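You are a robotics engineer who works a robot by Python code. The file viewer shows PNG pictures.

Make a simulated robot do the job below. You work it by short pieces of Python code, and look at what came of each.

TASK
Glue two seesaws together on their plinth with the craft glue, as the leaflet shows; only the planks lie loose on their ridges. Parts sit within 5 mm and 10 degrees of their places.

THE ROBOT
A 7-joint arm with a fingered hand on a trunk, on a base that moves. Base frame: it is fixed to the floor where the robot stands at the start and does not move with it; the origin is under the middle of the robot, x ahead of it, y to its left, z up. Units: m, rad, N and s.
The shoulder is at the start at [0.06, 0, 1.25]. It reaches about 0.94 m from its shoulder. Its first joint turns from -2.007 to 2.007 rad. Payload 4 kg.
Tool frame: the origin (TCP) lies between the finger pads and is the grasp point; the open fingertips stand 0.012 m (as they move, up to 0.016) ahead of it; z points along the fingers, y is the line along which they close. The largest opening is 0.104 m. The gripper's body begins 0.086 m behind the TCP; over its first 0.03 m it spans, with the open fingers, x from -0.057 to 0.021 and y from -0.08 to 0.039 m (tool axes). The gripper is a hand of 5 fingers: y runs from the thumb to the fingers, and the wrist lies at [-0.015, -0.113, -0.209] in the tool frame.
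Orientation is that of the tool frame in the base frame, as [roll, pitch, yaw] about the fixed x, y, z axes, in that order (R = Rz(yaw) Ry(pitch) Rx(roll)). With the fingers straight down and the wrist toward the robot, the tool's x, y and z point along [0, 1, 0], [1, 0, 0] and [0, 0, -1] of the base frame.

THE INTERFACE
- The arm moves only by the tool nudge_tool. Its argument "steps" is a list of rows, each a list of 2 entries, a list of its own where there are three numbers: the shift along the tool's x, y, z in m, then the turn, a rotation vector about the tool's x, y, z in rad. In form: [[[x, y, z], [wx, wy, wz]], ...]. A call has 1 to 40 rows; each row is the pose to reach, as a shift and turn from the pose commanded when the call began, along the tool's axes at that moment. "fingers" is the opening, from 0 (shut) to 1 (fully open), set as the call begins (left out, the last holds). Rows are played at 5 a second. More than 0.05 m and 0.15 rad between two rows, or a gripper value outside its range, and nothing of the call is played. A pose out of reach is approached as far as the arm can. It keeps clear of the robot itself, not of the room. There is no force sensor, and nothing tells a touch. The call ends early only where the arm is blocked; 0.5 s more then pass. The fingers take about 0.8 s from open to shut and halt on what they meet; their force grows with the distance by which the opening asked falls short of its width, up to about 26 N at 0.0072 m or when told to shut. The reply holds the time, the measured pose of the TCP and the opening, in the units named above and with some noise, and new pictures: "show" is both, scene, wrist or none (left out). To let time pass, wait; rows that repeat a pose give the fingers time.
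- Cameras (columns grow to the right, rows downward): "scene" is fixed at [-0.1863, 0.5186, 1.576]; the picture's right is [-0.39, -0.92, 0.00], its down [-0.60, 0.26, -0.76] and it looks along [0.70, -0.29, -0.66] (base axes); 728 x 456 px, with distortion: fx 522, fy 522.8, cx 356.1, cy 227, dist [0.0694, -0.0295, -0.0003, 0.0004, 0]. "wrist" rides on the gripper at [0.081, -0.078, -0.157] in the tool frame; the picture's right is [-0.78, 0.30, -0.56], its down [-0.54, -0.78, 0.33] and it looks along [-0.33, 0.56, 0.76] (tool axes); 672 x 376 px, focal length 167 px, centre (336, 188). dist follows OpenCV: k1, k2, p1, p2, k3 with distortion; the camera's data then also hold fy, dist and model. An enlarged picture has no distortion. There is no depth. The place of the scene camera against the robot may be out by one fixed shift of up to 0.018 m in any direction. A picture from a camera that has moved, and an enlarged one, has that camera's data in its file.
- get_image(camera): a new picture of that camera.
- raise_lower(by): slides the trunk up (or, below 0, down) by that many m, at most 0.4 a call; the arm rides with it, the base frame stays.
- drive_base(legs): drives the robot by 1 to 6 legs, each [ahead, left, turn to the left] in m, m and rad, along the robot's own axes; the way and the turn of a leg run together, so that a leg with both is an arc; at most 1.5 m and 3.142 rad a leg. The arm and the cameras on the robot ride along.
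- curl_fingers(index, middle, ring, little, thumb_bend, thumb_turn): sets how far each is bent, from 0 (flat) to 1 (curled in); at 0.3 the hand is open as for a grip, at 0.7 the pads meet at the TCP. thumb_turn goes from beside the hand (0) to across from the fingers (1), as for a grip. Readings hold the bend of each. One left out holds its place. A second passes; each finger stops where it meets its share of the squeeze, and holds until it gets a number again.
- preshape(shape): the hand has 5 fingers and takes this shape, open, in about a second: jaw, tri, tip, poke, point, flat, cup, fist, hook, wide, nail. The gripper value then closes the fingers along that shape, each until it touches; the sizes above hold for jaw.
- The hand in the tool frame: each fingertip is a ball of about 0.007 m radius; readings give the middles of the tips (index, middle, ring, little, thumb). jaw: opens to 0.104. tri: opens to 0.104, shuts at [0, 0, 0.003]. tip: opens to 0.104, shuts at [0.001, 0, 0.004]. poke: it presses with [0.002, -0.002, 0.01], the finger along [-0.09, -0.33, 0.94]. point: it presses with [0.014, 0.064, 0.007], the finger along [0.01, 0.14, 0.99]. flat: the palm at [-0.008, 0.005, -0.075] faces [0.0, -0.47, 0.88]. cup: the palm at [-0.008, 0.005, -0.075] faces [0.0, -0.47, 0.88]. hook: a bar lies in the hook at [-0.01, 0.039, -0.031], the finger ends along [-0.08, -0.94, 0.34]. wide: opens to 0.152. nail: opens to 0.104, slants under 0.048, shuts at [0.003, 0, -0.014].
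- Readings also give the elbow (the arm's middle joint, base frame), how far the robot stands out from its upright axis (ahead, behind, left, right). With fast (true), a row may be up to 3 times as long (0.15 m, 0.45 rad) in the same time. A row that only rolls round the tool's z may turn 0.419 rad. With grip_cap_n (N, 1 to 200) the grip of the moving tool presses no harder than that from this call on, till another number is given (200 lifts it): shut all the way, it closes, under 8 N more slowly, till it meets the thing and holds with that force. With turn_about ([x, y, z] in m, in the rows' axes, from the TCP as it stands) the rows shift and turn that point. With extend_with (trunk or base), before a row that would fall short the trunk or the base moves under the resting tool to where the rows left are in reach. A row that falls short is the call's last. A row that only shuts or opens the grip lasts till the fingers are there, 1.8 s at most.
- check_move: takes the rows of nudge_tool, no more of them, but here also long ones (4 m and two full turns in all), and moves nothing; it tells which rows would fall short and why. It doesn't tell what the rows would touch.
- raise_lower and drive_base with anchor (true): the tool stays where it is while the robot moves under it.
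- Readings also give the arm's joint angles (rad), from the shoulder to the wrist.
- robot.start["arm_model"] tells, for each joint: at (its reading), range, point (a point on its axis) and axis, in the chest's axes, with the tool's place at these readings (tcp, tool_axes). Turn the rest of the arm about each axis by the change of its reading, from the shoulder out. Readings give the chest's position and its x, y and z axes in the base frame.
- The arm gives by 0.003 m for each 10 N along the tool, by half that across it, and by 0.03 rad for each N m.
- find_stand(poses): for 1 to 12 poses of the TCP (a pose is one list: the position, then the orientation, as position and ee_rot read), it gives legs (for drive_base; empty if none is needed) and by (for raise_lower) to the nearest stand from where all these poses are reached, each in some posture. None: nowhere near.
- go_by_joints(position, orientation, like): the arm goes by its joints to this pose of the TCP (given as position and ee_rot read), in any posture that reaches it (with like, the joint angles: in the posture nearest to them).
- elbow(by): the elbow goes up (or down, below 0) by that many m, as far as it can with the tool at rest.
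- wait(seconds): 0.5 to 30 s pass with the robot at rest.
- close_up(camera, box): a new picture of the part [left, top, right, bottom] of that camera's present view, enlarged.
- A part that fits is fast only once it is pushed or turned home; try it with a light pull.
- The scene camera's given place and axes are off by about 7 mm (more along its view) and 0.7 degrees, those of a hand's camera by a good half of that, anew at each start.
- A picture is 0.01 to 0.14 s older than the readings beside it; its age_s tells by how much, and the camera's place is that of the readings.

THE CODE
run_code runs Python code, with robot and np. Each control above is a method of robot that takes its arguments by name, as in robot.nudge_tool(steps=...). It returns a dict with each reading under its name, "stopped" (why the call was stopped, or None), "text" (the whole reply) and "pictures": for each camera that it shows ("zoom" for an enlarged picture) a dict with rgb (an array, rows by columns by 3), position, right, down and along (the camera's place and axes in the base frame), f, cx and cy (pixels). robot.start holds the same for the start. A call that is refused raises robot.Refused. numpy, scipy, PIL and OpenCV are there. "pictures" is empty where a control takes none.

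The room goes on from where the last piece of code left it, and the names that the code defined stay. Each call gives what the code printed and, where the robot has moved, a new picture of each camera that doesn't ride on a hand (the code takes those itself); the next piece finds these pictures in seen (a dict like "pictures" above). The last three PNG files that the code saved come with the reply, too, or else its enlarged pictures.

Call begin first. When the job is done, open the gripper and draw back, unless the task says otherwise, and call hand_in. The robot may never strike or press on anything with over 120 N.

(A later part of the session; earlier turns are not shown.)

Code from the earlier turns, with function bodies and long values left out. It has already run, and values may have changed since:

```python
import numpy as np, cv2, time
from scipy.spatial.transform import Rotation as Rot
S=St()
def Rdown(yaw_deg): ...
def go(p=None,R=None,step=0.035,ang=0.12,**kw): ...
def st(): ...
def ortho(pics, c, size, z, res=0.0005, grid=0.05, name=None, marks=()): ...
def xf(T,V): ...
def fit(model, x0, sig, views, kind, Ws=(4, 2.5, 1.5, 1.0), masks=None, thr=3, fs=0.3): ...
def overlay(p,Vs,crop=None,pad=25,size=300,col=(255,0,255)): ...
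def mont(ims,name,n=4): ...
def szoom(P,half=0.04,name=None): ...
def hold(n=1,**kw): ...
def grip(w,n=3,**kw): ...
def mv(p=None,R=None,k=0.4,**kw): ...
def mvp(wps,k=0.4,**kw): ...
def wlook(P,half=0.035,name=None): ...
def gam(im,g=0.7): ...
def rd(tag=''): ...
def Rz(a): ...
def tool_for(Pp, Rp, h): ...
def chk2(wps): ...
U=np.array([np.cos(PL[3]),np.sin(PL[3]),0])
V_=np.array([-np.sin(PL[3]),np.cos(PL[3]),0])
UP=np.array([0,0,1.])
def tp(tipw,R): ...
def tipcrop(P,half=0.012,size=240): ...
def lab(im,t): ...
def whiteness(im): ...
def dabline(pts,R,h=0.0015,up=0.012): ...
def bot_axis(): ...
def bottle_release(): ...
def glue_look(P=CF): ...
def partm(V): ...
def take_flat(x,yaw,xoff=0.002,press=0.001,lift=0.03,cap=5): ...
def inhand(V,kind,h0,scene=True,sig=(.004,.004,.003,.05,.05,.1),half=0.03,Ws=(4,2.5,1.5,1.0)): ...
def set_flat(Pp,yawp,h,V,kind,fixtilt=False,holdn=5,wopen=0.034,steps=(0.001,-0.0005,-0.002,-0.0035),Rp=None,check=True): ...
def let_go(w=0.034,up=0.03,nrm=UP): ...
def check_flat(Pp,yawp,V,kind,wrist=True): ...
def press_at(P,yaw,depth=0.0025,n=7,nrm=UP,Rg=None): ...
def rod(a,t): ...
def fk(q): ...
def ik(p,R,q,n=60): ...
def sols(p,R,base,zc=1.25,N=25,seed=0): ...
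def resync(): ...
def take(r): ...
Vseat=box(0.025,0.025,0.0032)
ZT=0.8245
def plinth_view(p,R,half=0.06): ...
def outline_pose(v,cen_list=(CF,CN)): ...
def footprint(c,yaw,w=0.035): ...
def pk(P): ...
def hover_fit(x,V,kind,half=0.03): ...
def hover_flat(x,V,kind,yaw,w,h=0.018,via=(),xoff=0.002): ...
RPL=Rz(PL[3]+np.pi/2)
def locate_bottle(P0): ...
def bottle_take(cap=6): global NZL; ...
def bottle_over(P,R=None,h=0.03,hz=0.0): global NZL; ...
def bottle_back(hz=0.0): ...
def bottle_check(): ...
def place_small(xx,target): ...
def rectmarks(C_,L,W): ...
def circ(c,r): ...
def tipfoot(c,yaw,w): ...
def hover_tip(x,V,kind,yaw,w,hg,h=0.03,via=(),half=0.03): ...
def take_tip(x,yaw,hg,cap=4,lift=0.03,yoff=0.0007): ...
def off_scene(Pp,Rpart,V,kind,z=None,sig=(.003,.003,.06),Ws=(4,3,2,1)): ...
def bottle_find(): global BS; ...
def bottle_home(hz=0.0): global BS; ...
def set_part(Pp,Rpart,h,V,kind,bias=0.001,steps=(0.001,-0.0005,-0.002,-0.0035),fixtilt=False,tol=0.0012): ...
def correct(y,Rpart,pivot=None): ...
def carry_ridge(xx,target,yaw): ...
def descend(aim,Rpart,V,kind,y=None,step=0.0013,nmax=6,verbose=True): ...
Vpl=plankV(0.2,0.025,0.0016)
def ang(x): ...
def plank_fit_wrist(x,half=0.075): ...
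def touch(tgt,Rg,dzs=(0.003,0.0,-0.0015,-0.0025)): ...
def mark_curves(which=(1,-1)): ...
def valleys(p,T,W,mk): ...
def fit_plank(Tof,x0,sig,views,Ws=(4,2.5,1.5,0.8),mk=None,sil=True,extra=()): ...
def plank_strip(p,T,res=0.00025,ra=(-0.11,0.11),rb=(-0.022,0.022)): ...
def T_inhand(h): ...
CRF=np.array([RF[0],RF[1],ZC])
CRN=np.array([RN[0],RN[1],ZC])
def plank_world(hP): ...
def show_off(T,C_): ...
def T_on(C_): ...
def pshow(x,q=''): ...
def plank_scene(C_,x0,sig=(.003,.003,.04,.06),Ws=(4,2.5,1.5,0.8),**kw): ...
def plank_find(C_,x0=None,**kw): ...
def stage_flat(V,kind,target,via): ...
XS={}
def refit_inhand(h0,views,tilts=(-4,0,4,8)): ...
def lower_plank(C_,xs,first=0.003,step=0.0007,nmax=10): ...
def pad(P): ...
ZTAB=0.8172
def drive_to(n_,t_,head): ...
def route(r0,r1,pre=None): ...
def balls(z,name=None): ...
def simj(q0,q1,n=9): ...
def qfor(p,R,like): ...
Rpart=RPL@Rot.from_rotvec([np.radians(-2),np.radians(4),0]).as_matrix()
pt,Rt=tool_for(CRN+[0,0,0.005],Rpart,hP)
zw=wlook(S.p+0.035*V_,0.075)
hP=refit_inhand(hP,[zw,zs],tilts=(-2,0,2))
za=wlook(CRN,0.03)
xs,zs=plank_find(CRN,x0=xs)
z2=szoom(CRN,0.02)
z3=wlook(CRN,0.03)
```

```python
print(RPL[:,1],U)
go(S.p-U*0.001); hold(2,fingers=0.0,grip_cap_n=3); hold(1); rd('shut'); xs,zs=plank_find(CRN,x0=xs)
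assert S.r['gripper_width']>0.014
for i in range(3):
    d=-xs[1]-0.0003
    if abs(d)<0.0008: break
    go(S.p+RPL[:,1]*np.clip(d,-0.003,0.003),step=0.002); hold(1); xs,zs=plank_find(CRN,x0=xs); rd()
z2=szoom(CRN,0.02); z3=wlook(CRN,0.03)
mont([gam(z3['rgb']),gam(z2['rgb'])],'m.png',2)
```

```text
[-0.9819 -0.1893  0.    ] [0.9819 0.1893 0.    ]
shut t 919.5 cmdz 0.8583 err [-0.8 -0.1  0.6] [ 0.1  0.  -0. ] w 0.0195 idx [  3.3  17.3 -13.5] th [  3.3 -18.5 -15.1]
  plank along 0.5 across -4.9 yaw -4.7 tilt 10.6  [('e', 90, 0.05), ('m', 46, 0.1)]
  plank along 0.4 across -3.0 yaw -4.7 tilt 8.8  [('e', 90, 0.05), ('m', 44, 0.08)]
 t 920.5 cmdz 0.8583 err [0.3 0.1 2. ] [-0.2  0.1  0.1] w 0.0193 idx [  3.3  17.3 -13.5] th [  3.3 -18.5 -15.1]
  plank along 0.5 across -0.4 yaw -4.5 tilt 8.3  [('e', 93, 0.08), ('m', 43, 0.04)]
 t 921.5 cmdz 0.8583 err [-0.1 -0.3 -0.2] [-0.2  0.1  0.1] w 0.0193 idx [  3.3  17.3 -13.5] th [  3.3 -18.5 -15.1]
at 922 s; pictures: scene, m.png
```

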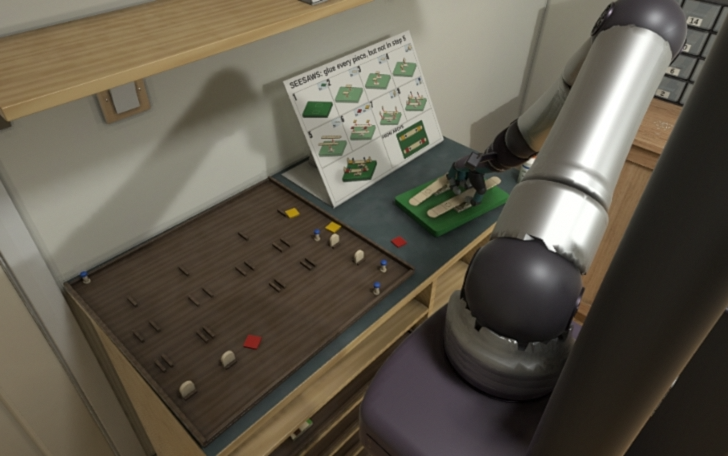

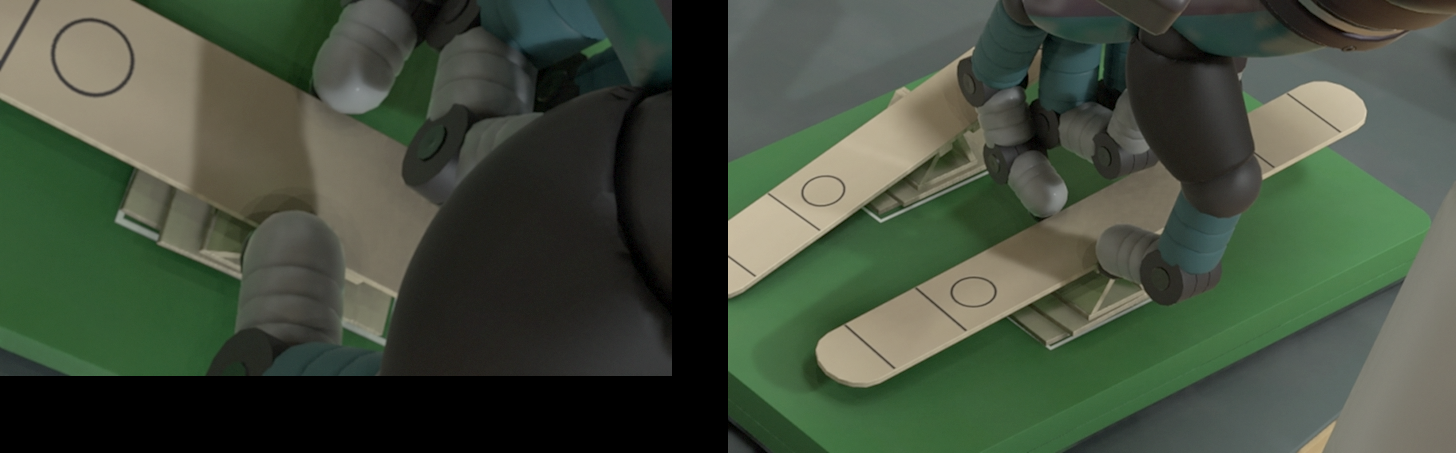

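```python
def turn_about(piv,rv):
    Rm=Rot.from_rotvec(rv).as_matrix(); return go(piv+Rm@(S.p-piv),Rm@S.R,ang=0.03)
turn_about(CRN,UP*(-xs[2])); hold(1); xs,zs=plank_find(CRN,x0=[xs[0],xs[1],0]); rd()
if abs(xs[2])>np.radians(1.2):
    turn_about(CRN,UP*(-xs[2])); hold(1); xs,zs=plank_find(CRN,x0=[xs[0],xs[1],0]); rd()
grip(0.034,3); xs,zs=plank_find(CRN,x0=xs); rd()
z2=szoom(CRN,0.02); z3=wlook(CRN,0.03)
mont([gam(z3['rgb']),gam(z2['rgb'])],'m.png',2)
```

```text
plank along 0.2 across -0.1 yaw -0.8 tilt 13.9  [('e', 84, 0.08), ('m', 42, 0.08)]
 t 922.9 cmdz 0.8583 err [ 0.3 -0.1  0.7] [ 0.1  0.2 -0.1] w 0.0193 idx [  3.3  17.3 -13.5] th [  3.3 -18.5 -15.1]
  plank along 0.2 across -0.1 yaw -0.7 tilt 7.8  [('e', 90, 0.06), ('m', 41, 0.1)]
 t 924.3 cmdz 0.8583 err [0.3 0.  0.7] [ 0.1  0.3 -0.2] w 0.0344 idx [  1.9  23.4 -14.3] th [  2.1 -24.2 -14.6]
at 925 s; pictures: scene, m.png
```

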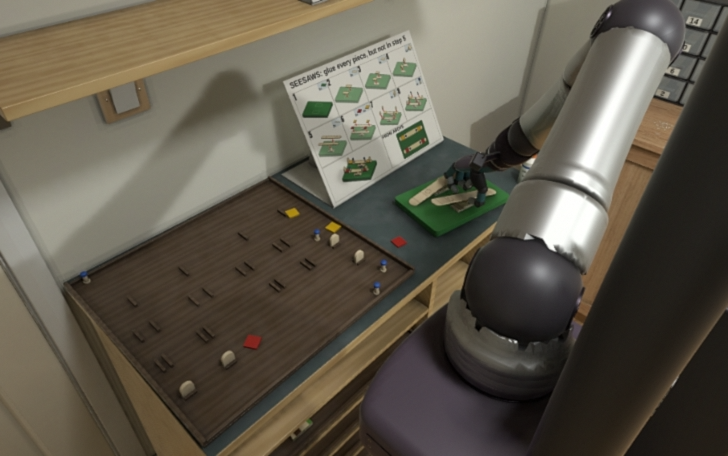

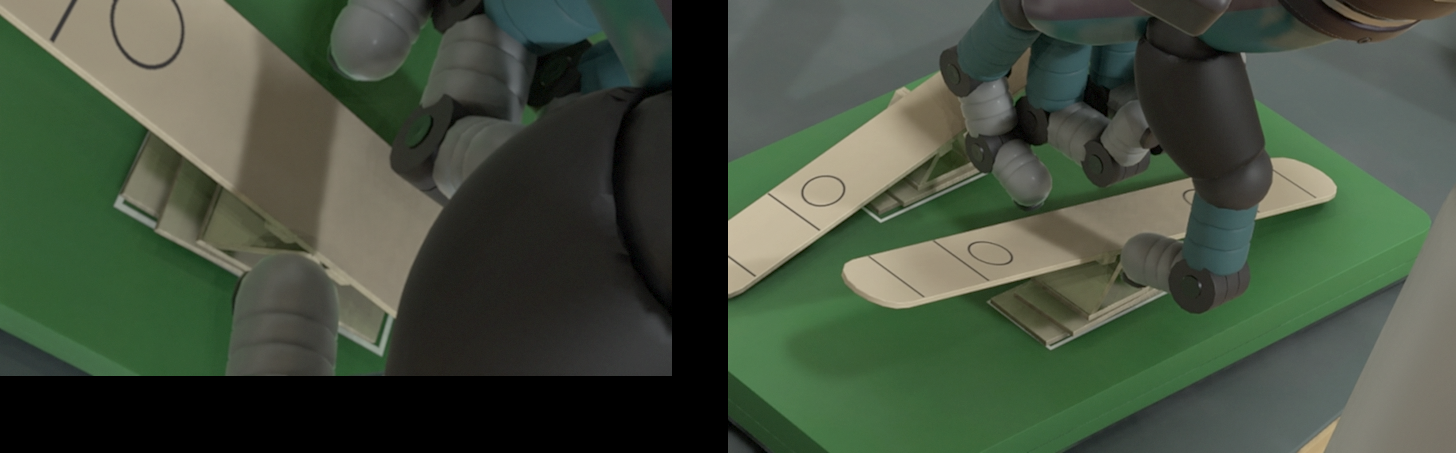

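```python
go(S.p+UP*0.012,step=0.004); xn,zs=plank_find(CRN,x0=xs)
mv(S.p+UP*0.07,step=0.02)
for i in range(3):
    hold(3); xn,zs=plank_find(CRN,x0=xn)
xf_,zf=plank_find(CRF)
zz=szoom((CRN+CRF)/2,0.075); zw=wlook((CRN+CRF)/2+0.03*V_,0.08)
mont([gam(zw['rgb']),gam(zz['rgb'])],'m.png',2); st()
```

```text
plank along 0.0 across 0.0 yaw -1.1 tilt -13.7  [('e', 93, 0.13), ('m', 52, 0.12)]
  plank along 0.2 across -0.1 yaw -0.6 tilt 7.3  [('e', 116, 0.06), ('m', 68, 0.09)]
  plank along 0.2 across -0.1 yaw -0.5 tilt 12.4  [('e', 113, 0.05), ('m', 68, 0.09)]
  plank along 0.1 across -0.0 yaw -0.9 tilt -3.6  [('e', 116, 0.12), ('m', 68, 0.1)]
  plank along 1.6 across 5.3 yaw 0.7 tilt 14.2  [('e', 103, 0.12), ('m', 68, 0.11)]
t 931.7 p [0.5656, -0.1012, 0.9396] w 0.0344 err mm [-0.3  0.6 -0.4] deg [ 0.06  0.2  -0.02] 
  q [1.333, 0.908, 0.34, 1.491, 0.565, 0.518, -1.428] elbow [0.2396, -0.0352, 1.3941] trunk [-0.758, 0.232] base [0.0249, 0.1705, 0.385]
at 933 s; pictures: scene, m.png
```

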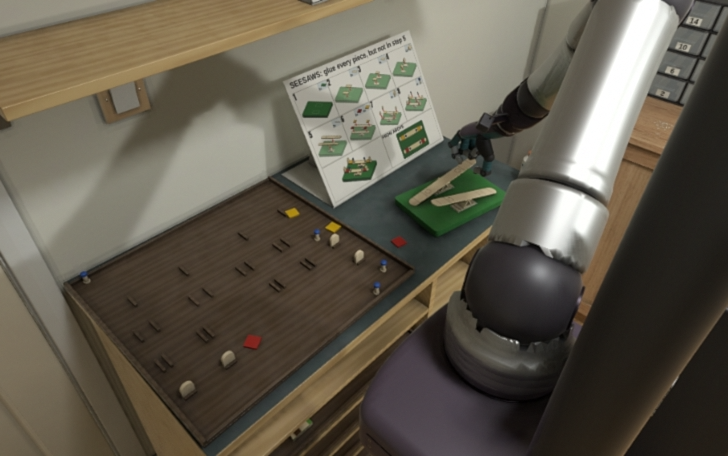

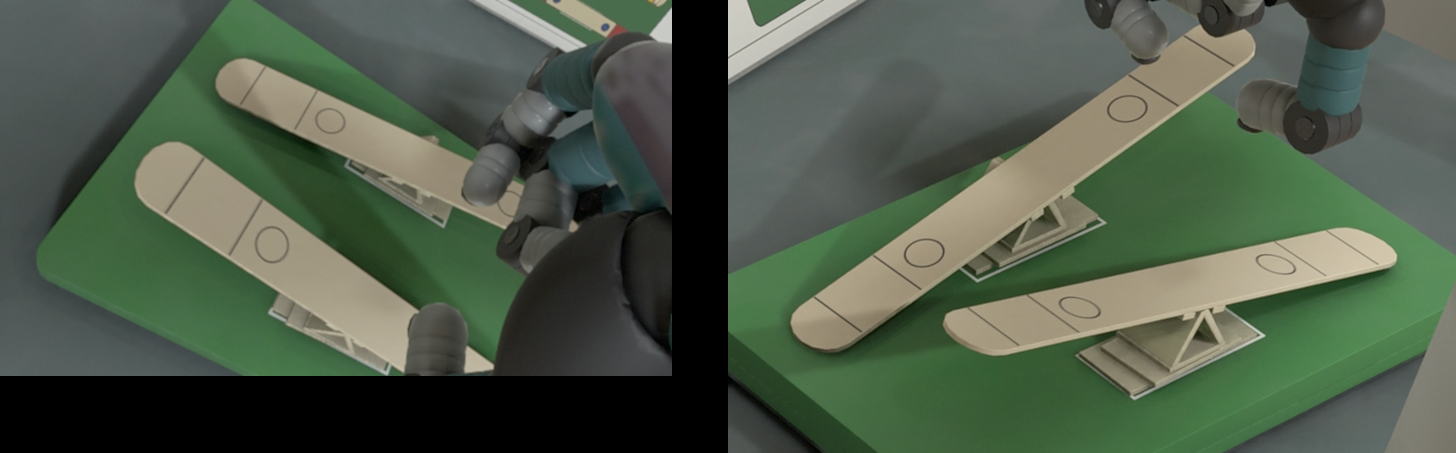

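```python
Tf=T_on(CRF)(xf_)
pt,Rt=tool_for(Tf[0],Tf[1],[-0.005,0.0015,0.0075,0,np.radians(9),0])
mvp([(pt+UP*0.06,Rt),(pt+UP*0.02,Rt,0.015)],fingers=0.033/0.104); mv(); rd()
zw=wlook(CRF+0.03*V_,0.06)
xw_,q=fit_plank(T_on(CRF),xf_,(.003,.003,.04,.02),[zw]); pshow(xw_,q)
Tf=T_on(CRF)((xf_+xw_)/2); pt,Rt=tool_for(Tf[0],Tf[1],[-0.005,0.0015,0.0075,0,np.radians(9),0])
go(pt+UP*0.006,Rt,step=0.007); za=wlook(CRF,0.03); zb=szoom(CRF,0.02)
mont([gam(za['rgb']),gam(zb['rgb'])],'m.png',2); rd()
```

```text
t 935.0 cmdz 0.8782 err [ 0.4 -0.8  0.1] [-0.1  0.   0. ] w 0.0342 idx [  1.9  23.4 -14.3] th [  2.3 -24.9 -15.8]
  plank along 2.7 across 4.8 yaw 1.0 tilt 13.5  [('e', 76, 0.08), ('m', 34, 0.08)]
 t 936.7 cmdz 0.8635 err [-0.8  1.7 -0.2] [-0.  -0.2 -0.1] w 0.0342 idx [  1.9  23.4 -14.3] th [  2.3 -24.9 -15.8]
at 937 s; pictures: scene, m.png
```

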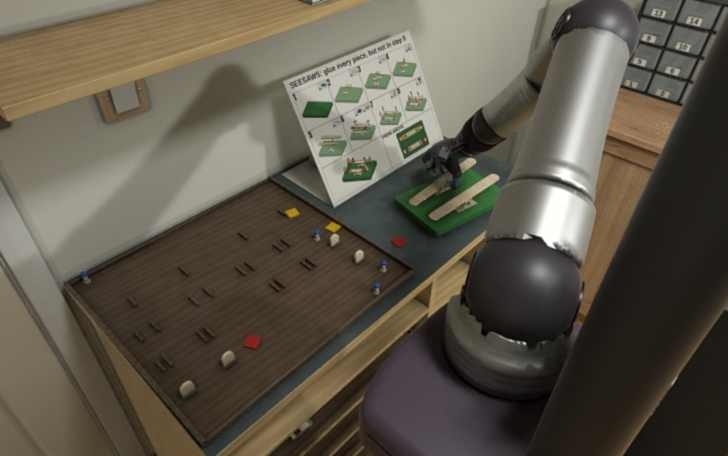

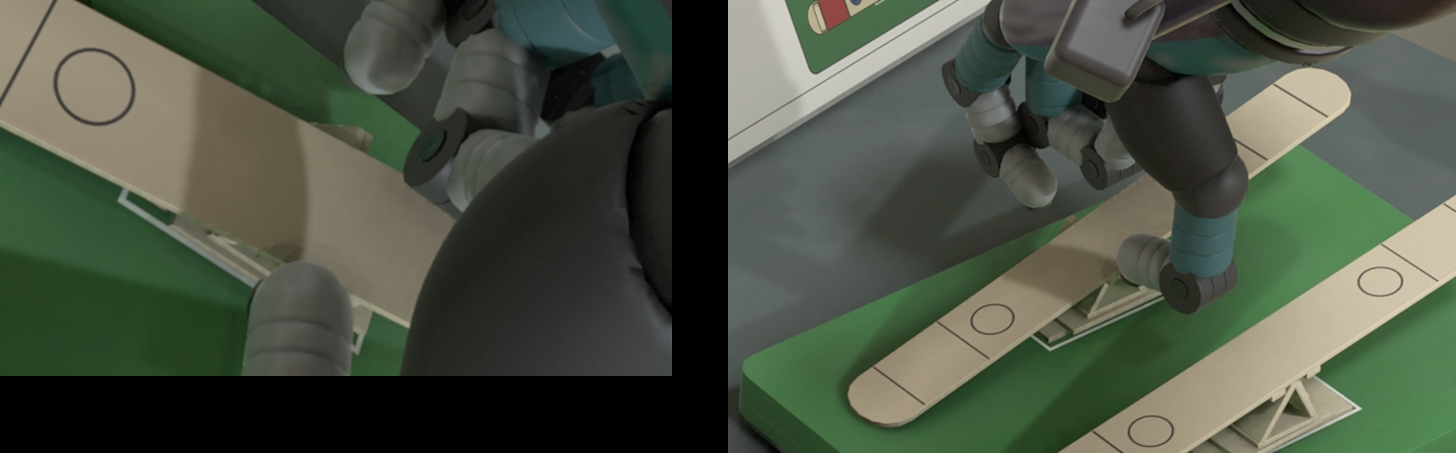

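```python
go(pt+UP*0.0003,Rt,step=0.003); rd(); xs,zs=plank_find(CRF,x0=xf_)
hold(2,fingers=0.0,grip_cap_n=3); hold(1); rd('shut'); xs,zs=plank_find(CRF,x0=xs)
assert S.r['gripper_width']>0.014
go(S.p+UP*0.0007)
for i in range(4):
    d=-np.array(xs[:2])
    if abs(d[1])<0.0008: break
    go(S.p+RPL[:,1]*np.clip(d[1],-0.003,0.003)+RPL[:,0]*np.clip(d[0],-0.0008,0.0008),step=0.002); hold(1); xs,zs=plank_find(CRF,x0=xs); rd()
z2=szoom(CRF,0.02); z3=wlook(CRF,0.03)
mont([gam(z3['rgb']),gam(z2['rgb'])],'m.png',2)
```

```text
t 937.9 cmdz 0.8578 err [-0.1  0.4 -0.6] [ 0.  -0.3 -0.1] w 0.0342 idx [  1.9  23.4 -14.3] th [  2.3 -24.9 -15.8]
  plank along 1.6 across 5.3 yaw 0.6 tilt 14.3  [('e', 83, 0.08), ('m', 46, 0.1)]
shut t 940.7 cmdz 0.8578 err [-0.2  0.4 -0.3] [ 0.  -0.3 -0.1] w 0.0192 idx [  2.5  17.1 -12.9] th [  2.1 -18.8 -15.1]
  plank along 1.6 across 5.4 yaw 0.2 tilt 14.2  [('e', 86, 0.08), ('m', 46, 0.1)]
  plank along 1.1 across 1.5 yaw 0.2 tilt 14.4  [('e', 85, 0.18), ('m', 46, 0.11)]
 t 943.2 cmdz 0.8585 err [-0.3 -0.3 -1.1] [ 0.  -0.3 -0.1] w 0.019 idx [  3.3  17.5 -12.8] th [  2.1 -18.8 -15.1]
  plank along -0.1 across -0.3 yaw 0.2 tilt 14.5  [('e', 88, 0.15), ('m', 46, 0.12)]
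 t 944.5 cmdz 0.8585 err [-0.7  0.5  0. ] [ 0.  -0.3 -0.1] w 0.019 idx [  3.3  17.5 -12.8] th [  2.1 -18.8 -15.1]
at 945 s; pictures: scene, m.png
```

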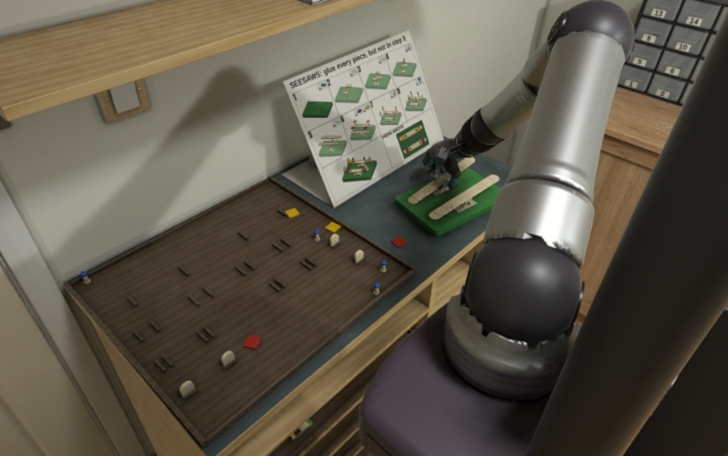

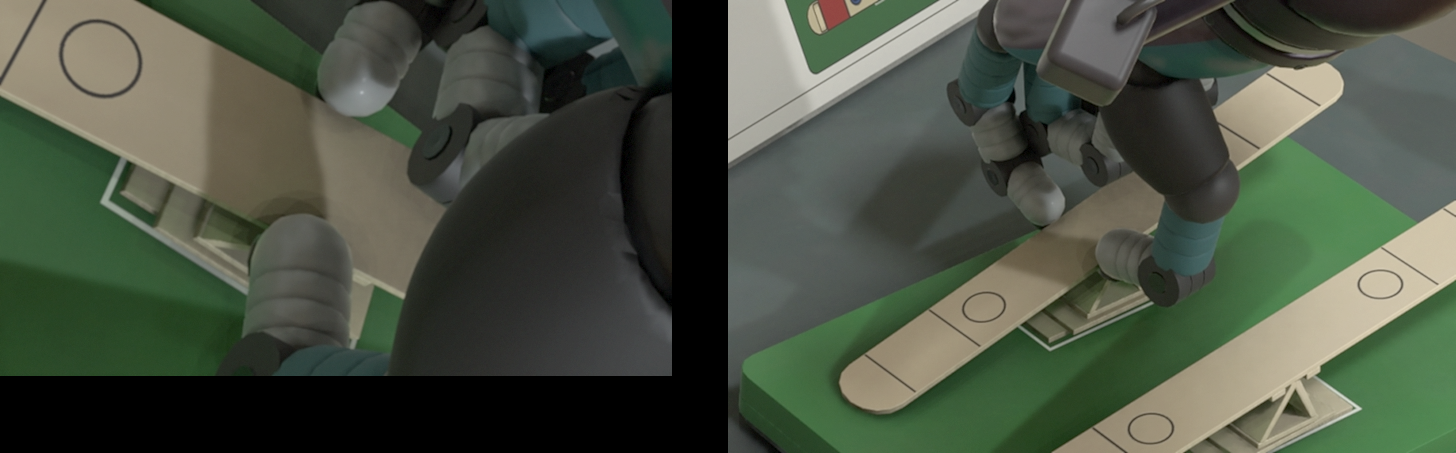

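```python
go(S.p-UP*0.0006); grip(0.034,3); xs,zs=plank_find(CRF,x0=xs); rd()
z2=szoom(CRF,0.02); z3=wlook(CRF,0.03)
go(S.p+UP*0.004,step=0.004); xs2,zs=plank_find(CRF,x0=xs)
mont([gam(z3['rgb']),gam(z2['rgb'])],'m.png',2)
assert abs(xs2[1]-xs[1])<0.0012
go(S.p+UP*0.010,step=0.005); mv(S.p+UP*0.07,step=0.025)
xf_,zf=plank_find(CRF); xn,zs=plank_find(CRN,x0=xn)
```

```text
plank along -0.0 across -0.1 yaw -0.0 tilt 4.6  [('e', 94, 0.11), ('m', 45, 0.1)]
 t 946.6 cmdz 0.8579 err [ 0.2  0.6 -0.5] [-0.1 -0.3 -0.1] w 0.0343 idx [  1.9  24.6 -13.9] th [  2.4 -26.2 -16. ]
  plank along -0.3 across -0.1 yaw -0.4 tilt -11.9  [('e', 93, 0.12), ('m', 45, 0.14)]
  plank along -0.2 across -0.2 yaw -0.2 tilt -8.4  [('e', 115, 0.1), ('m', 68, 0.08)]
  plank along 0.2 across -0.1 yaw -0.6 tilt 8.2  [('e', 114, 0.06), ('m', 68, 0.1)]
at 953 s; pictures: scene, m.png
```

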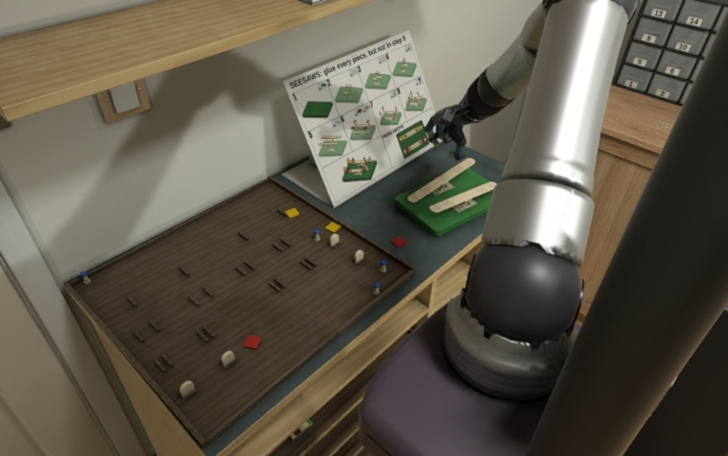

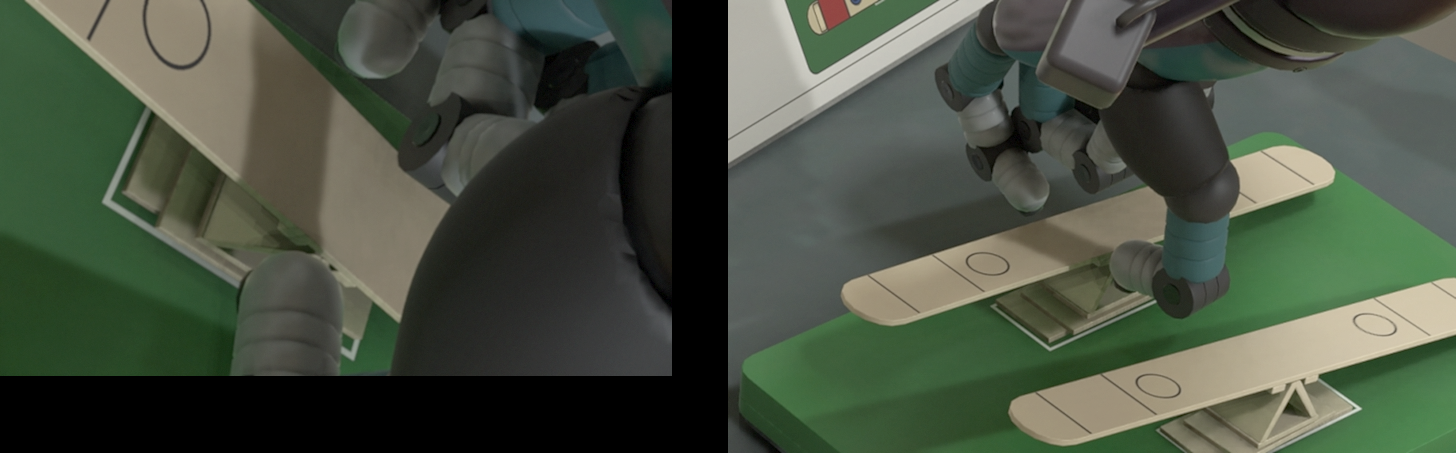

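```python
w=[(np.array([0.60,0.0,0.96]),Rdown(15)),(np.array([0.63,0.15,0.93]),Rdown(22))]
mvp(w,step=0.045,ang=0.14); mv(); st()
zw=wlook(np.array([0.65,0.23,ZT]),0.09); zs=szoom(np.array([0.62,0.2,ZT]),0.1)
a=ortho(zw,(0.64,0.21),0.26,ZT,res=0.0004); b=ortho(zs,(0.64,0.21),0.26,ZT,res=0.0004)
mont([a,b],'m.png',2); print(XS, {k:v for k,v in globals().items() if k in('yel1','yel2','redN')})
```

```text
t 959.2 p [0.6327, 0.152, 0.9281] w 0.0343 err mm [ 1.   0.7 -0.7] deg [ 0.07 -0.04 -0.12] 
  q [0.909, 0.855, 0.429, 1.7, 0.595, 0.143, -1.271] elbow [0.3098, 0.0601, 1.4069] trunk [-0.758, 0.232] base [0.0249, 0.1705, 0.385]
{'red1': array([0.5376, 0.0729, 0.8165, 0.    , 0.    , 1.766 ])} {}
at 960 s; pictures: scene, m.png
```

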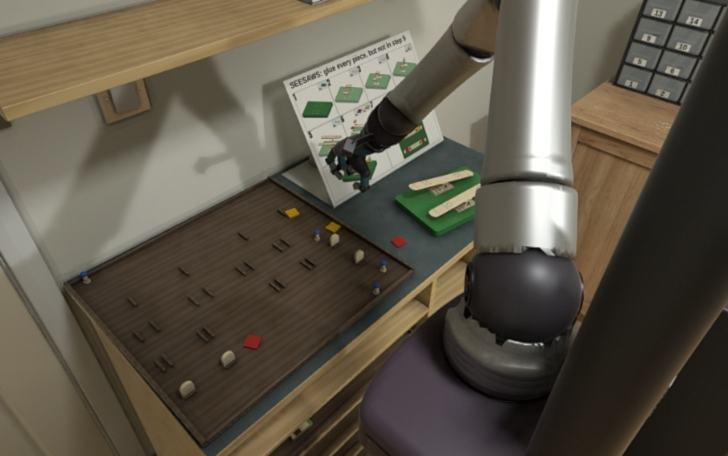

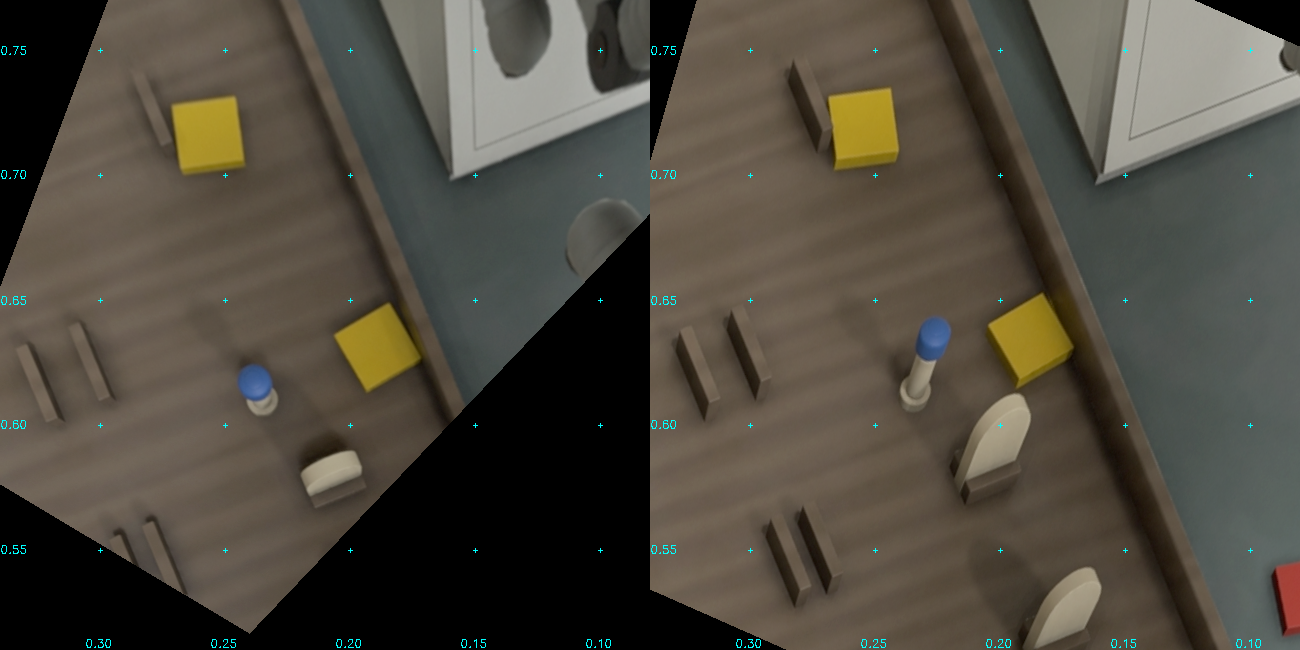

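```python
y1,q=fit(partm(Vseat),[0.714,0.256,ZT,0,0,np.radians(6)],[.004,.004,0,0,0,.1],[zw],'yel',Ws=(4,3,2,1)); print(y1,q)
y2,q=fit(partm(Vseat),[0.631,0.189,ZT,0,0,np.radians(30)],[.004,.004,0,0,0,.1],[zw],'yel',Ws=(4,3,2,1)); print(y2,q)
mv([0.66,0.24,0.93],Rdown(12))
y1,im=hover_flat(y1,Vseat,'yel',np.degrees(y1[5])+2,0.035,h=0.018); rd()
zs=szoom(y1[:3],0.04)
mont([im,gam(zs['rgb'])],'m.png',2)
```

```text
[0.7147 0.2564 0.8245 0.     0.     0.1344] [(80, 0.15)]
[0.6306 0.189  0.8245 0.     0.     0.5306] [(80, 0.11)]
fit [0.7147 0.2566 0.8245] 7.9 [(59, 0.12)] moved [0.  0.2]
 t 965.9 cmdz 0.8392 err [-0.  -0.7  1.8] [0.1 0.1 0. ] w 0.0343 idx [  1.9  24.6 -13.9] th [  2.4 -26.2 -16. ]
at 967 s; pictures: scene, m.png
```

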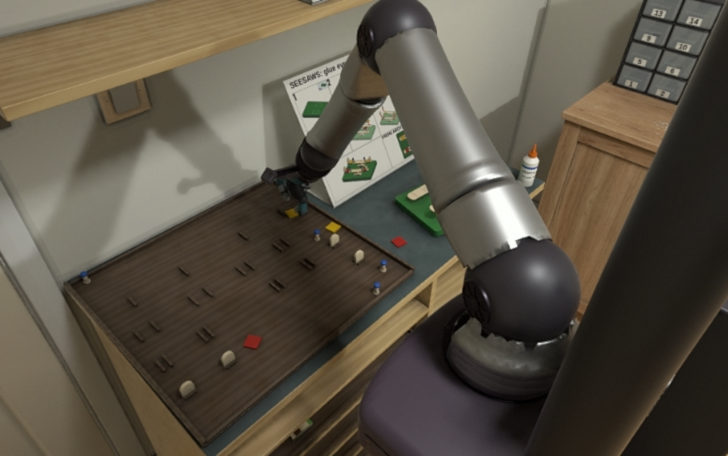

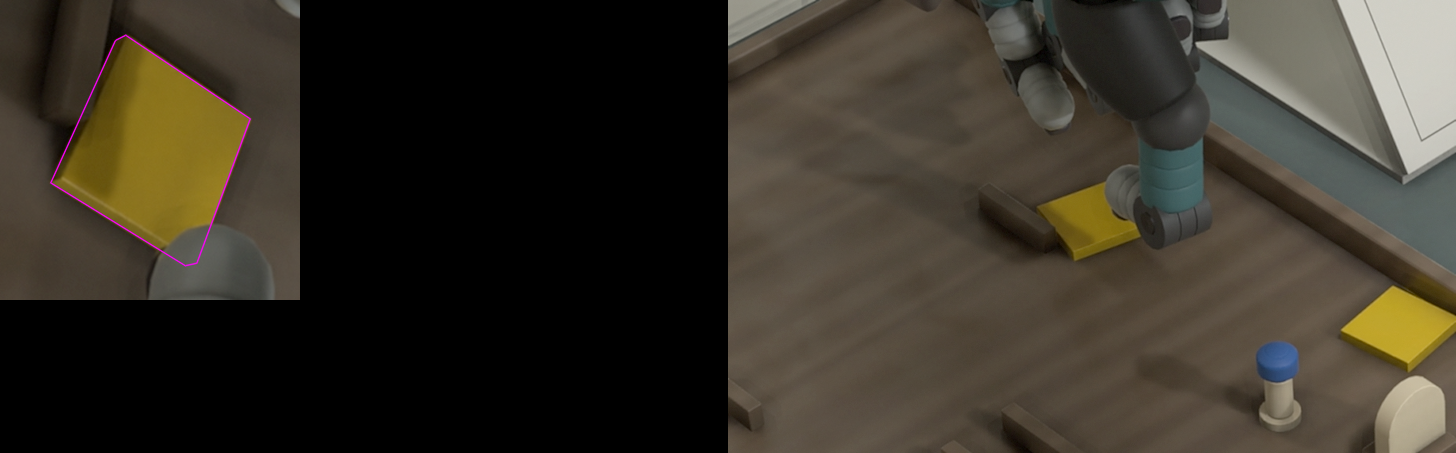

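```python
take_flat(y1,np.degrees(y1[5]),xoff=0.002,press=0.001,lift=0.025,cap=5)
h,ims=inhand(Vseat,'yel',[0.002,0.002,0.0045,0,0,0],sig=(.003,.003,.001,.08,.08,.1))
mont(ims,'m.png',2)
```

```text
down t 971.5 cmdz 0.8190 err [-0.9  0.1  0.6] [-0.2 -0.2  0.1] w 0.0343 idx [  1.9  24.6 -13.9] th [  2.4 -26.2 -16. ]
shut t 973.5 cmdz 0.8190 err [-0.4 -0.8  2. ] [-0.2 -0.2  0.1] w 0.0189 idx [  3.3  15.8 -13.2] th [  2.3 -19.4 -14.6]
up t 975.1 cmdz 0.8440 err [-0.6 -0.5  0.6] [-0.2 -0.2  0.1] w 0.019 idx [  3.3  15.8 -13.2] th [  2.9 -18.1 -13.9]
in hand [1.7 1.2 5.8] [-1.7  8.6 -0.6] [(66, 0.08), (56, 0.12)]
at 976 s; pictures: scene, m.png
```

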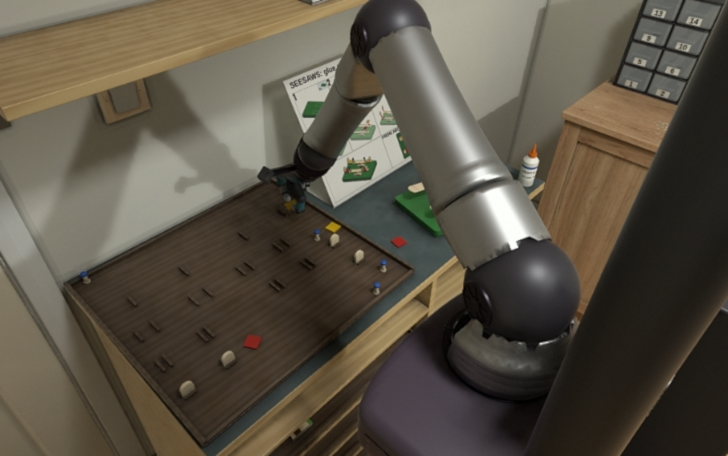

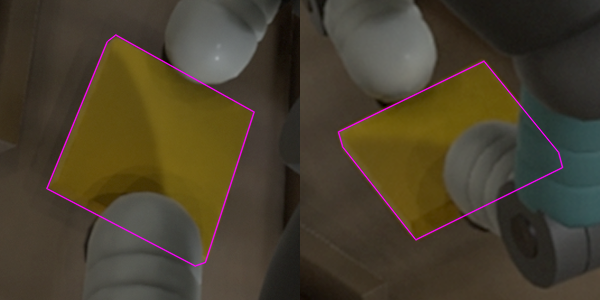

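```python
XS['yel1'],ims=stage_flat(Vseat,'yel',np.array([0.612,0.075,ZTAB]),[(np.array([0.62,0.21,0.905]),Rdown(10))])
print(XS['yel1'])
mv(S.p+UP*0.04)
y2,im=hover_flat(y2,Vseat,'yel',24,0.037,h=0.022,xoff=0.0); rd()
zs=szoom(y2[:3],0.04)
mont(ims+[im],'n.png',4); mont([gam(zs['rgb']),gam(wlook(y2[:3],0.05)['rgb'])],'m.png',2)
```

```text
in hand [0.5 0.5 3.7] [-3.3 11.2  0.7] [(66, 0.08), (61, 0.1)]
0.001 t 985.7 cmdz 0.8145 err [ 0.9 -1.   1. ] [-0.1  0.1  0.3] w 0.0189 idx [  3.5  17.  -13.3] th [  1.3 -19.1 -14.9]
-0.001 t 986.3 cmdz 0.8125 err [ 2.2 -0.7  2.4] [-0.1  0.1  0.3] w 0.0191 idx [  3.5  17.  -13.3] th [  1.3 -19.1 -14.9]
  off along,across [-1.7 -2.5] 1.7 [(80, 0.16)]
[0.6147 0.0738 0.8172 0.     0.     1.79  ]
fit [0.6313 0.1877 0.8245] 30.7 [(66, 0.14)] moved [ 0.7 -1.4]
 t 994.0 cmdz 0.8427 err [0.1 0.2 1.1] [ 0.1  0.1 -0.1] w 0.036 idx [  1.7  25.  -13.4] th [  1.3 -26.3 -14.8]
at 994 s; pictures: scene, n.png, m.png
```

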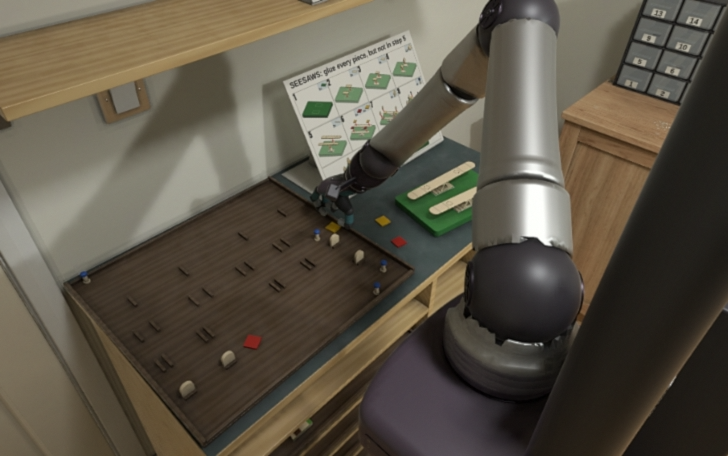

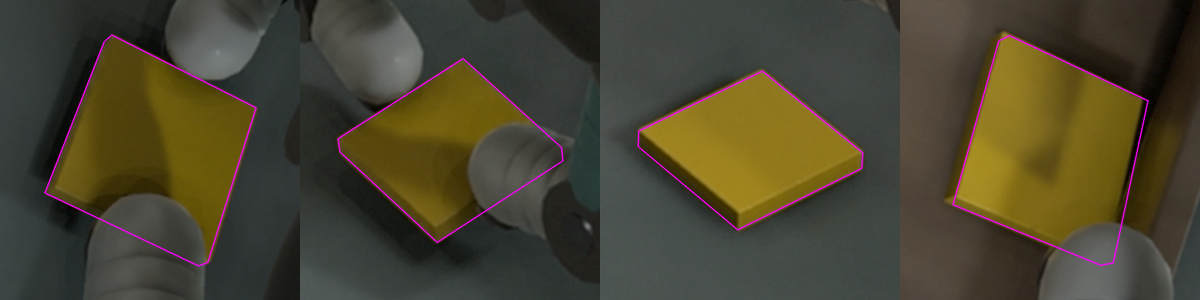

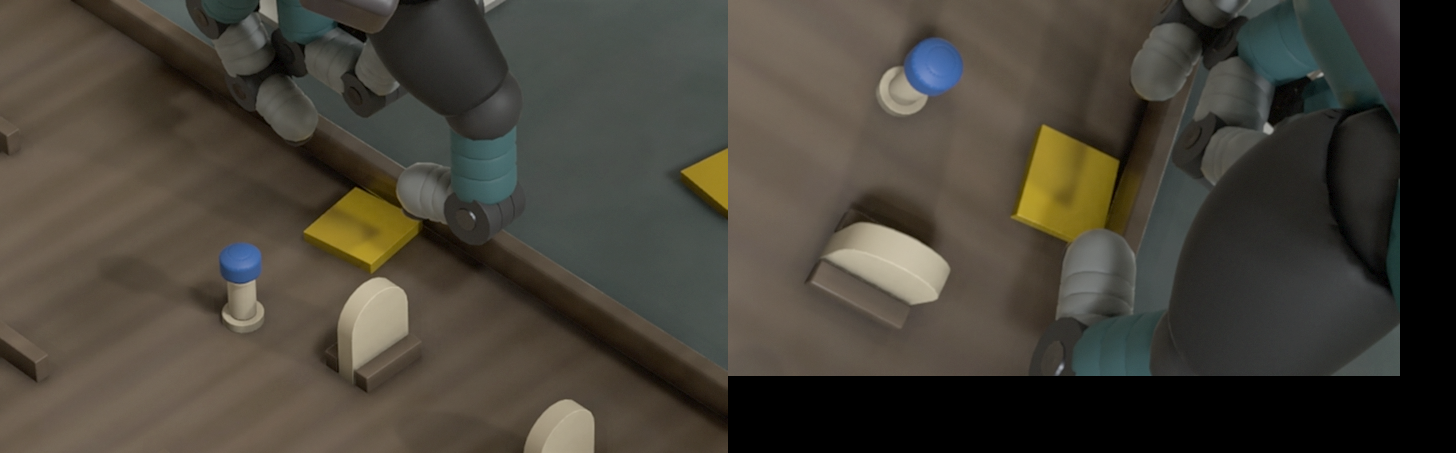

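```python
y2[:2]=[0.631,0.1885]
take_flat(y2,24,xoff=0.0005,press=0.001,lift=0.025,cap=5)
h,ims=inhand(Vseat,'yel',[0.001,0.002,0.0045,0,0.05,0.03],sig=(.003,.003,.001,.08,.08,.1))
mont(ims,'m.png',2)
assert S.r['gripper_width']>0.015
XS['yel2'],ims=stage_flat(Vseat,'yel',np.array([0.604,0.117,ZTAB]),[])
print(XS['yel2']); mont(ims,'n.png',4)
```

```text
down t 995.5 cmdz 0.8190 err [ 0.2 -0.9  1.8] [ 0.3  0.  -0.1] w 0.036 idx [  1.7  25.  -13.4] th [  1.3 -26.3 -14.8]
shut t 997.5 cmdz 0.8190 err [ 0.6 -0.   2.2] [ 0.2  0.1 -0.1] w 0.0187 idx [  2.7  16.5 -13.2] th [  3.2 -19.4 -14.6]
up t 999.0 cmdz 0.8440 err [0.5 0.9 1. ] [ 0.3  0.  -0.1] w 0.0183 idx [  3.7  15.8 -13.4] th [  2.6 -19.1 -14. ]
in hand [2.4 0.2 3.9] [-0.9  4.2  4. ] [(60, 0.1), (55, 0.14)]
in hand [2.6 1.  4.6] [-1.2  5.3  3.6] [(65, 0.11), (60, 0.1)]
0.001 t 1004.2 cmdz 0.8136 err [-0.1  0.1  1.2] [-0.  -0.3 -0.1] w 0.0181 idx [  3.7  15.8 -13.4] th [  2.5 -18.2 -14.7]
-0.001 t 1004.5 cmdz 0.8116 err [-0.1  0.2  3.1] [-0.  -0.3 -0.1] w 0.0181 idx [  3.7  15.8 -13.4] th [  2.5 -18.2 -14.7]
  off along,across [-0.8 -3.4] 0.5 [(79, 0.17)]
[0.6075 0.1169 0.8172 0.     0.     1.7706]
at 1010 s; pictures: scene, m.png, n.png
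```

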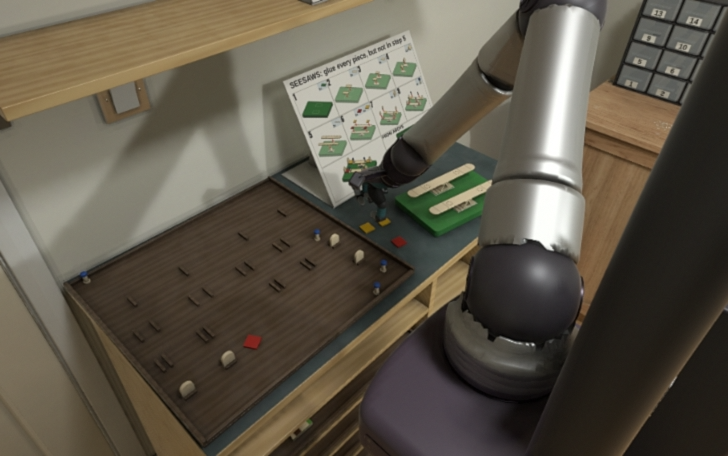

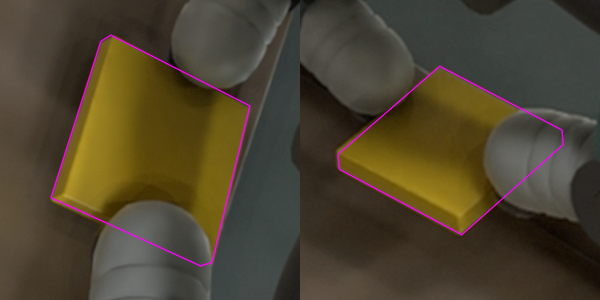

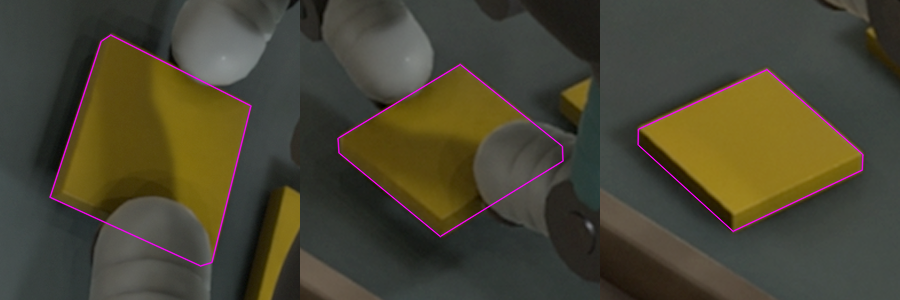

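```python
w=[(S.p+UP*0.06,S.R),(np.array([0.50,0.30,0.94]),Rdown(22)),(np.array([0.42,0.39,0.93]),Rdown(22))]
print(chk2(w)); mvp(w,step=0.045,ang=0.14); mv(); st()
zw=wlook(np.array([0.39,0.47,ZT]),0.1); zs=szoom(np.array([0.40,0.47,ZT]),0.1)
a=ortho(zw,(0.41,0.47),0.26,ZT,res=0.0004); b=ortho(zs,(0.41,0.47),0.26,ZT,res=0.0004)
mont([a,b],'m.png',2)
```

```text
every row is in reach
t 1013.4 p [0.4222, 0.3923, 0.9312] w 0.0338 err mm [0.9 0.9 0.4] deg [-0.05 -0.03 -0.06] 
  q [0.564, 0.737, 0.806, 2.311, 0.834, -0.635, -0.983] elbow [0.3149, 0.1486, 1.437] trunk [-0.758, 0.232] base [0.0249, 0.1705, 0.385]
at 1013 s; pictures: scene, m.png
```

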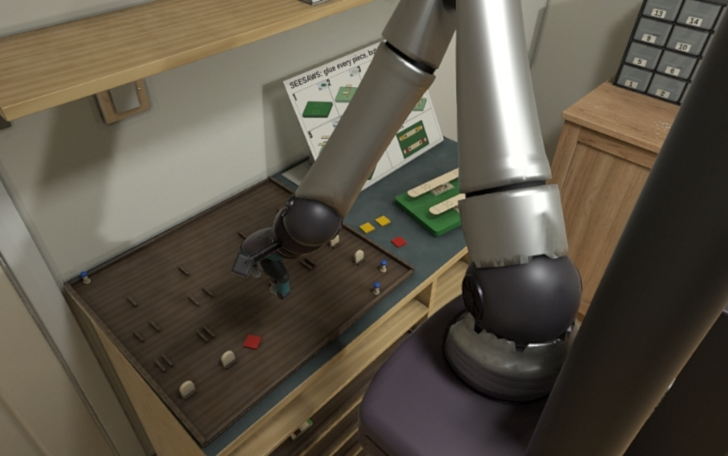

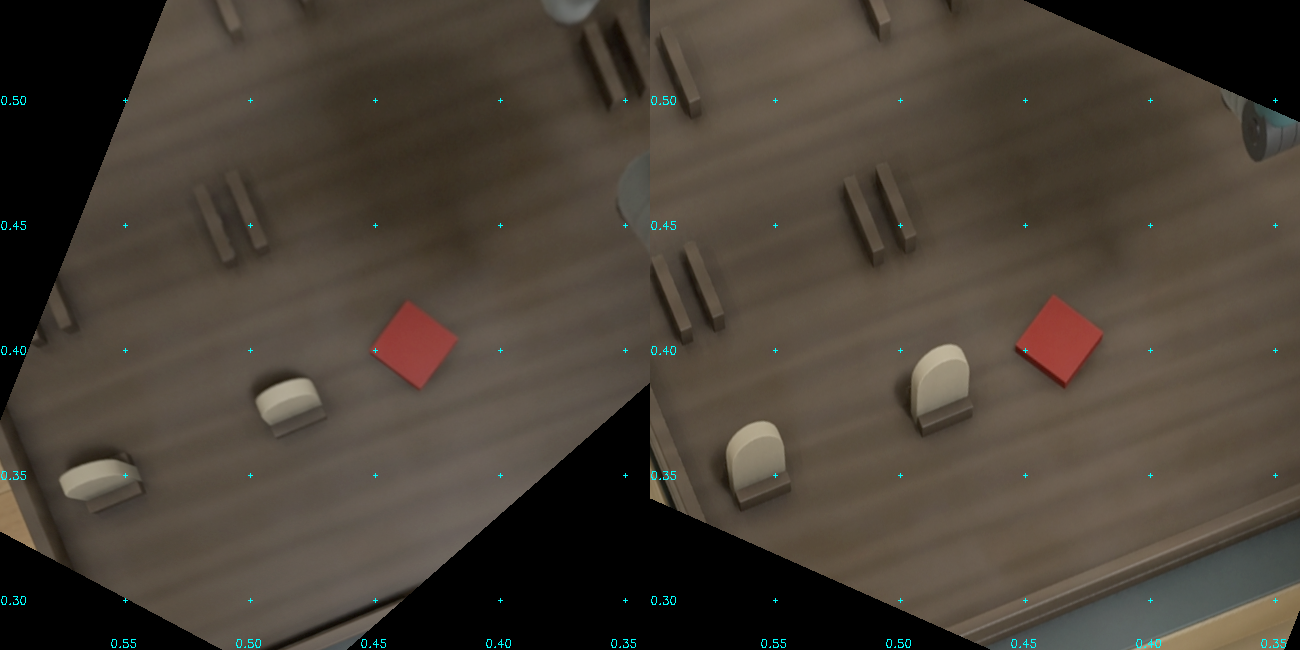

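```python
r2,q=fit(partm(Vseat),[0.402,0.435,ZT,0,0,np.radians(53)],[.004,.004,0,0,0,.1],[zw],'red',Ws=(4,3,2,1)); print(r2,q)
r2,im=hover_flat(r2,Vseat,'red',np.degrees(r2[5]),0.035,h=0.018); rd()
take_flat(r2,np.degrees(r2[5]),xoff=0.002,press=0.001,lift=0.025,cap=5)
h,ims=inhand(Vseat,'red',[0.002,0.002,0.0045,0,0.05,0.0],sig=(.003,.003,.001,.08,.08,.1))
mont([im]+ims,'m.png',3)
assert S.r['gripper_width']>0.015
XS['red2'],ims=stage_flat(Vseat,'red',np.array([0.530,0.110,ZTAB]),[(np.array([0.50,0.2,0.905]),Rdown(22))])
print(XS['red2']); mont(ims,'n.png',4)
```

```text
[0.4015 0.4347 0.8245 0.     0.     0.9214] [(80, 0.11)]
fit [0.4042 0.4356 0.8245] 54.0 [(65, 0.2)] moved [2.7 0.9]
 t 1015.1 cmdz 0.8374 err [-0.6  0.1 -0.8] [-0.   0.   0.1] w 0.0338 idx [  2.   23.9 -13.3] th [  1.8 -25.1 -14.2]
down t 1016.5 cmdz 0.8190 err [ 0.   0.9 -0.1] [0.1 0.  0. ] w 0.0337 idx [  1.9  24.5 -14. ] th [  1.8 -25.1 -14.2]
shut t 1018.4 cmdz 0.8190 err [-0.5  0.5  1. ] [ 0.2  0.1 -0.1] w 0.0203 idx [  3.1  17.5 -14.2] th [  1.8 -18.8 -15. ]
up t 1019.6 cmdz 0.8440 err [ 0.3  0.9 -0.7] [ 0.3  0.1 -0.1] w 0.0194 idx [  3.1  17.5 -14.2] th [  1.8 -18.8 -15. ]
in hand [3.1 0.1 5.1] [-2.   4.9 -0.3] [(58, 0.09), (39, 0.06)]
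in hand [ 2.4 -1.2  3.8] [  0.7 -15.6  -0.1] [(63, 0.11), (56, 0.16)]
0.001 t 1025.1 cmdz 0.8144 err [-1.  -1.2  1.1] [ 0.2 -0.3 -0.1] w 0.0212 idx [  1.8  18.6 -14.4] th [  3.1 -18.  -16.1]
-0.001 t 1025.6 cmdz 0.8124 err [0.3 0.1 1.7] [ 0.2 -0.3 -0.1] w 0.0212 idx [  1.8  18.6 -14.4] th [  3.1 -18.  -16.1]
  off along,across [-0.7 -0.4] 8.5 [(42, 0.22)]
[0.5306 0.1094 0.8172 0.     0.     1.9102]
at 1030 s; pictures: scene, m.png, n.png
```

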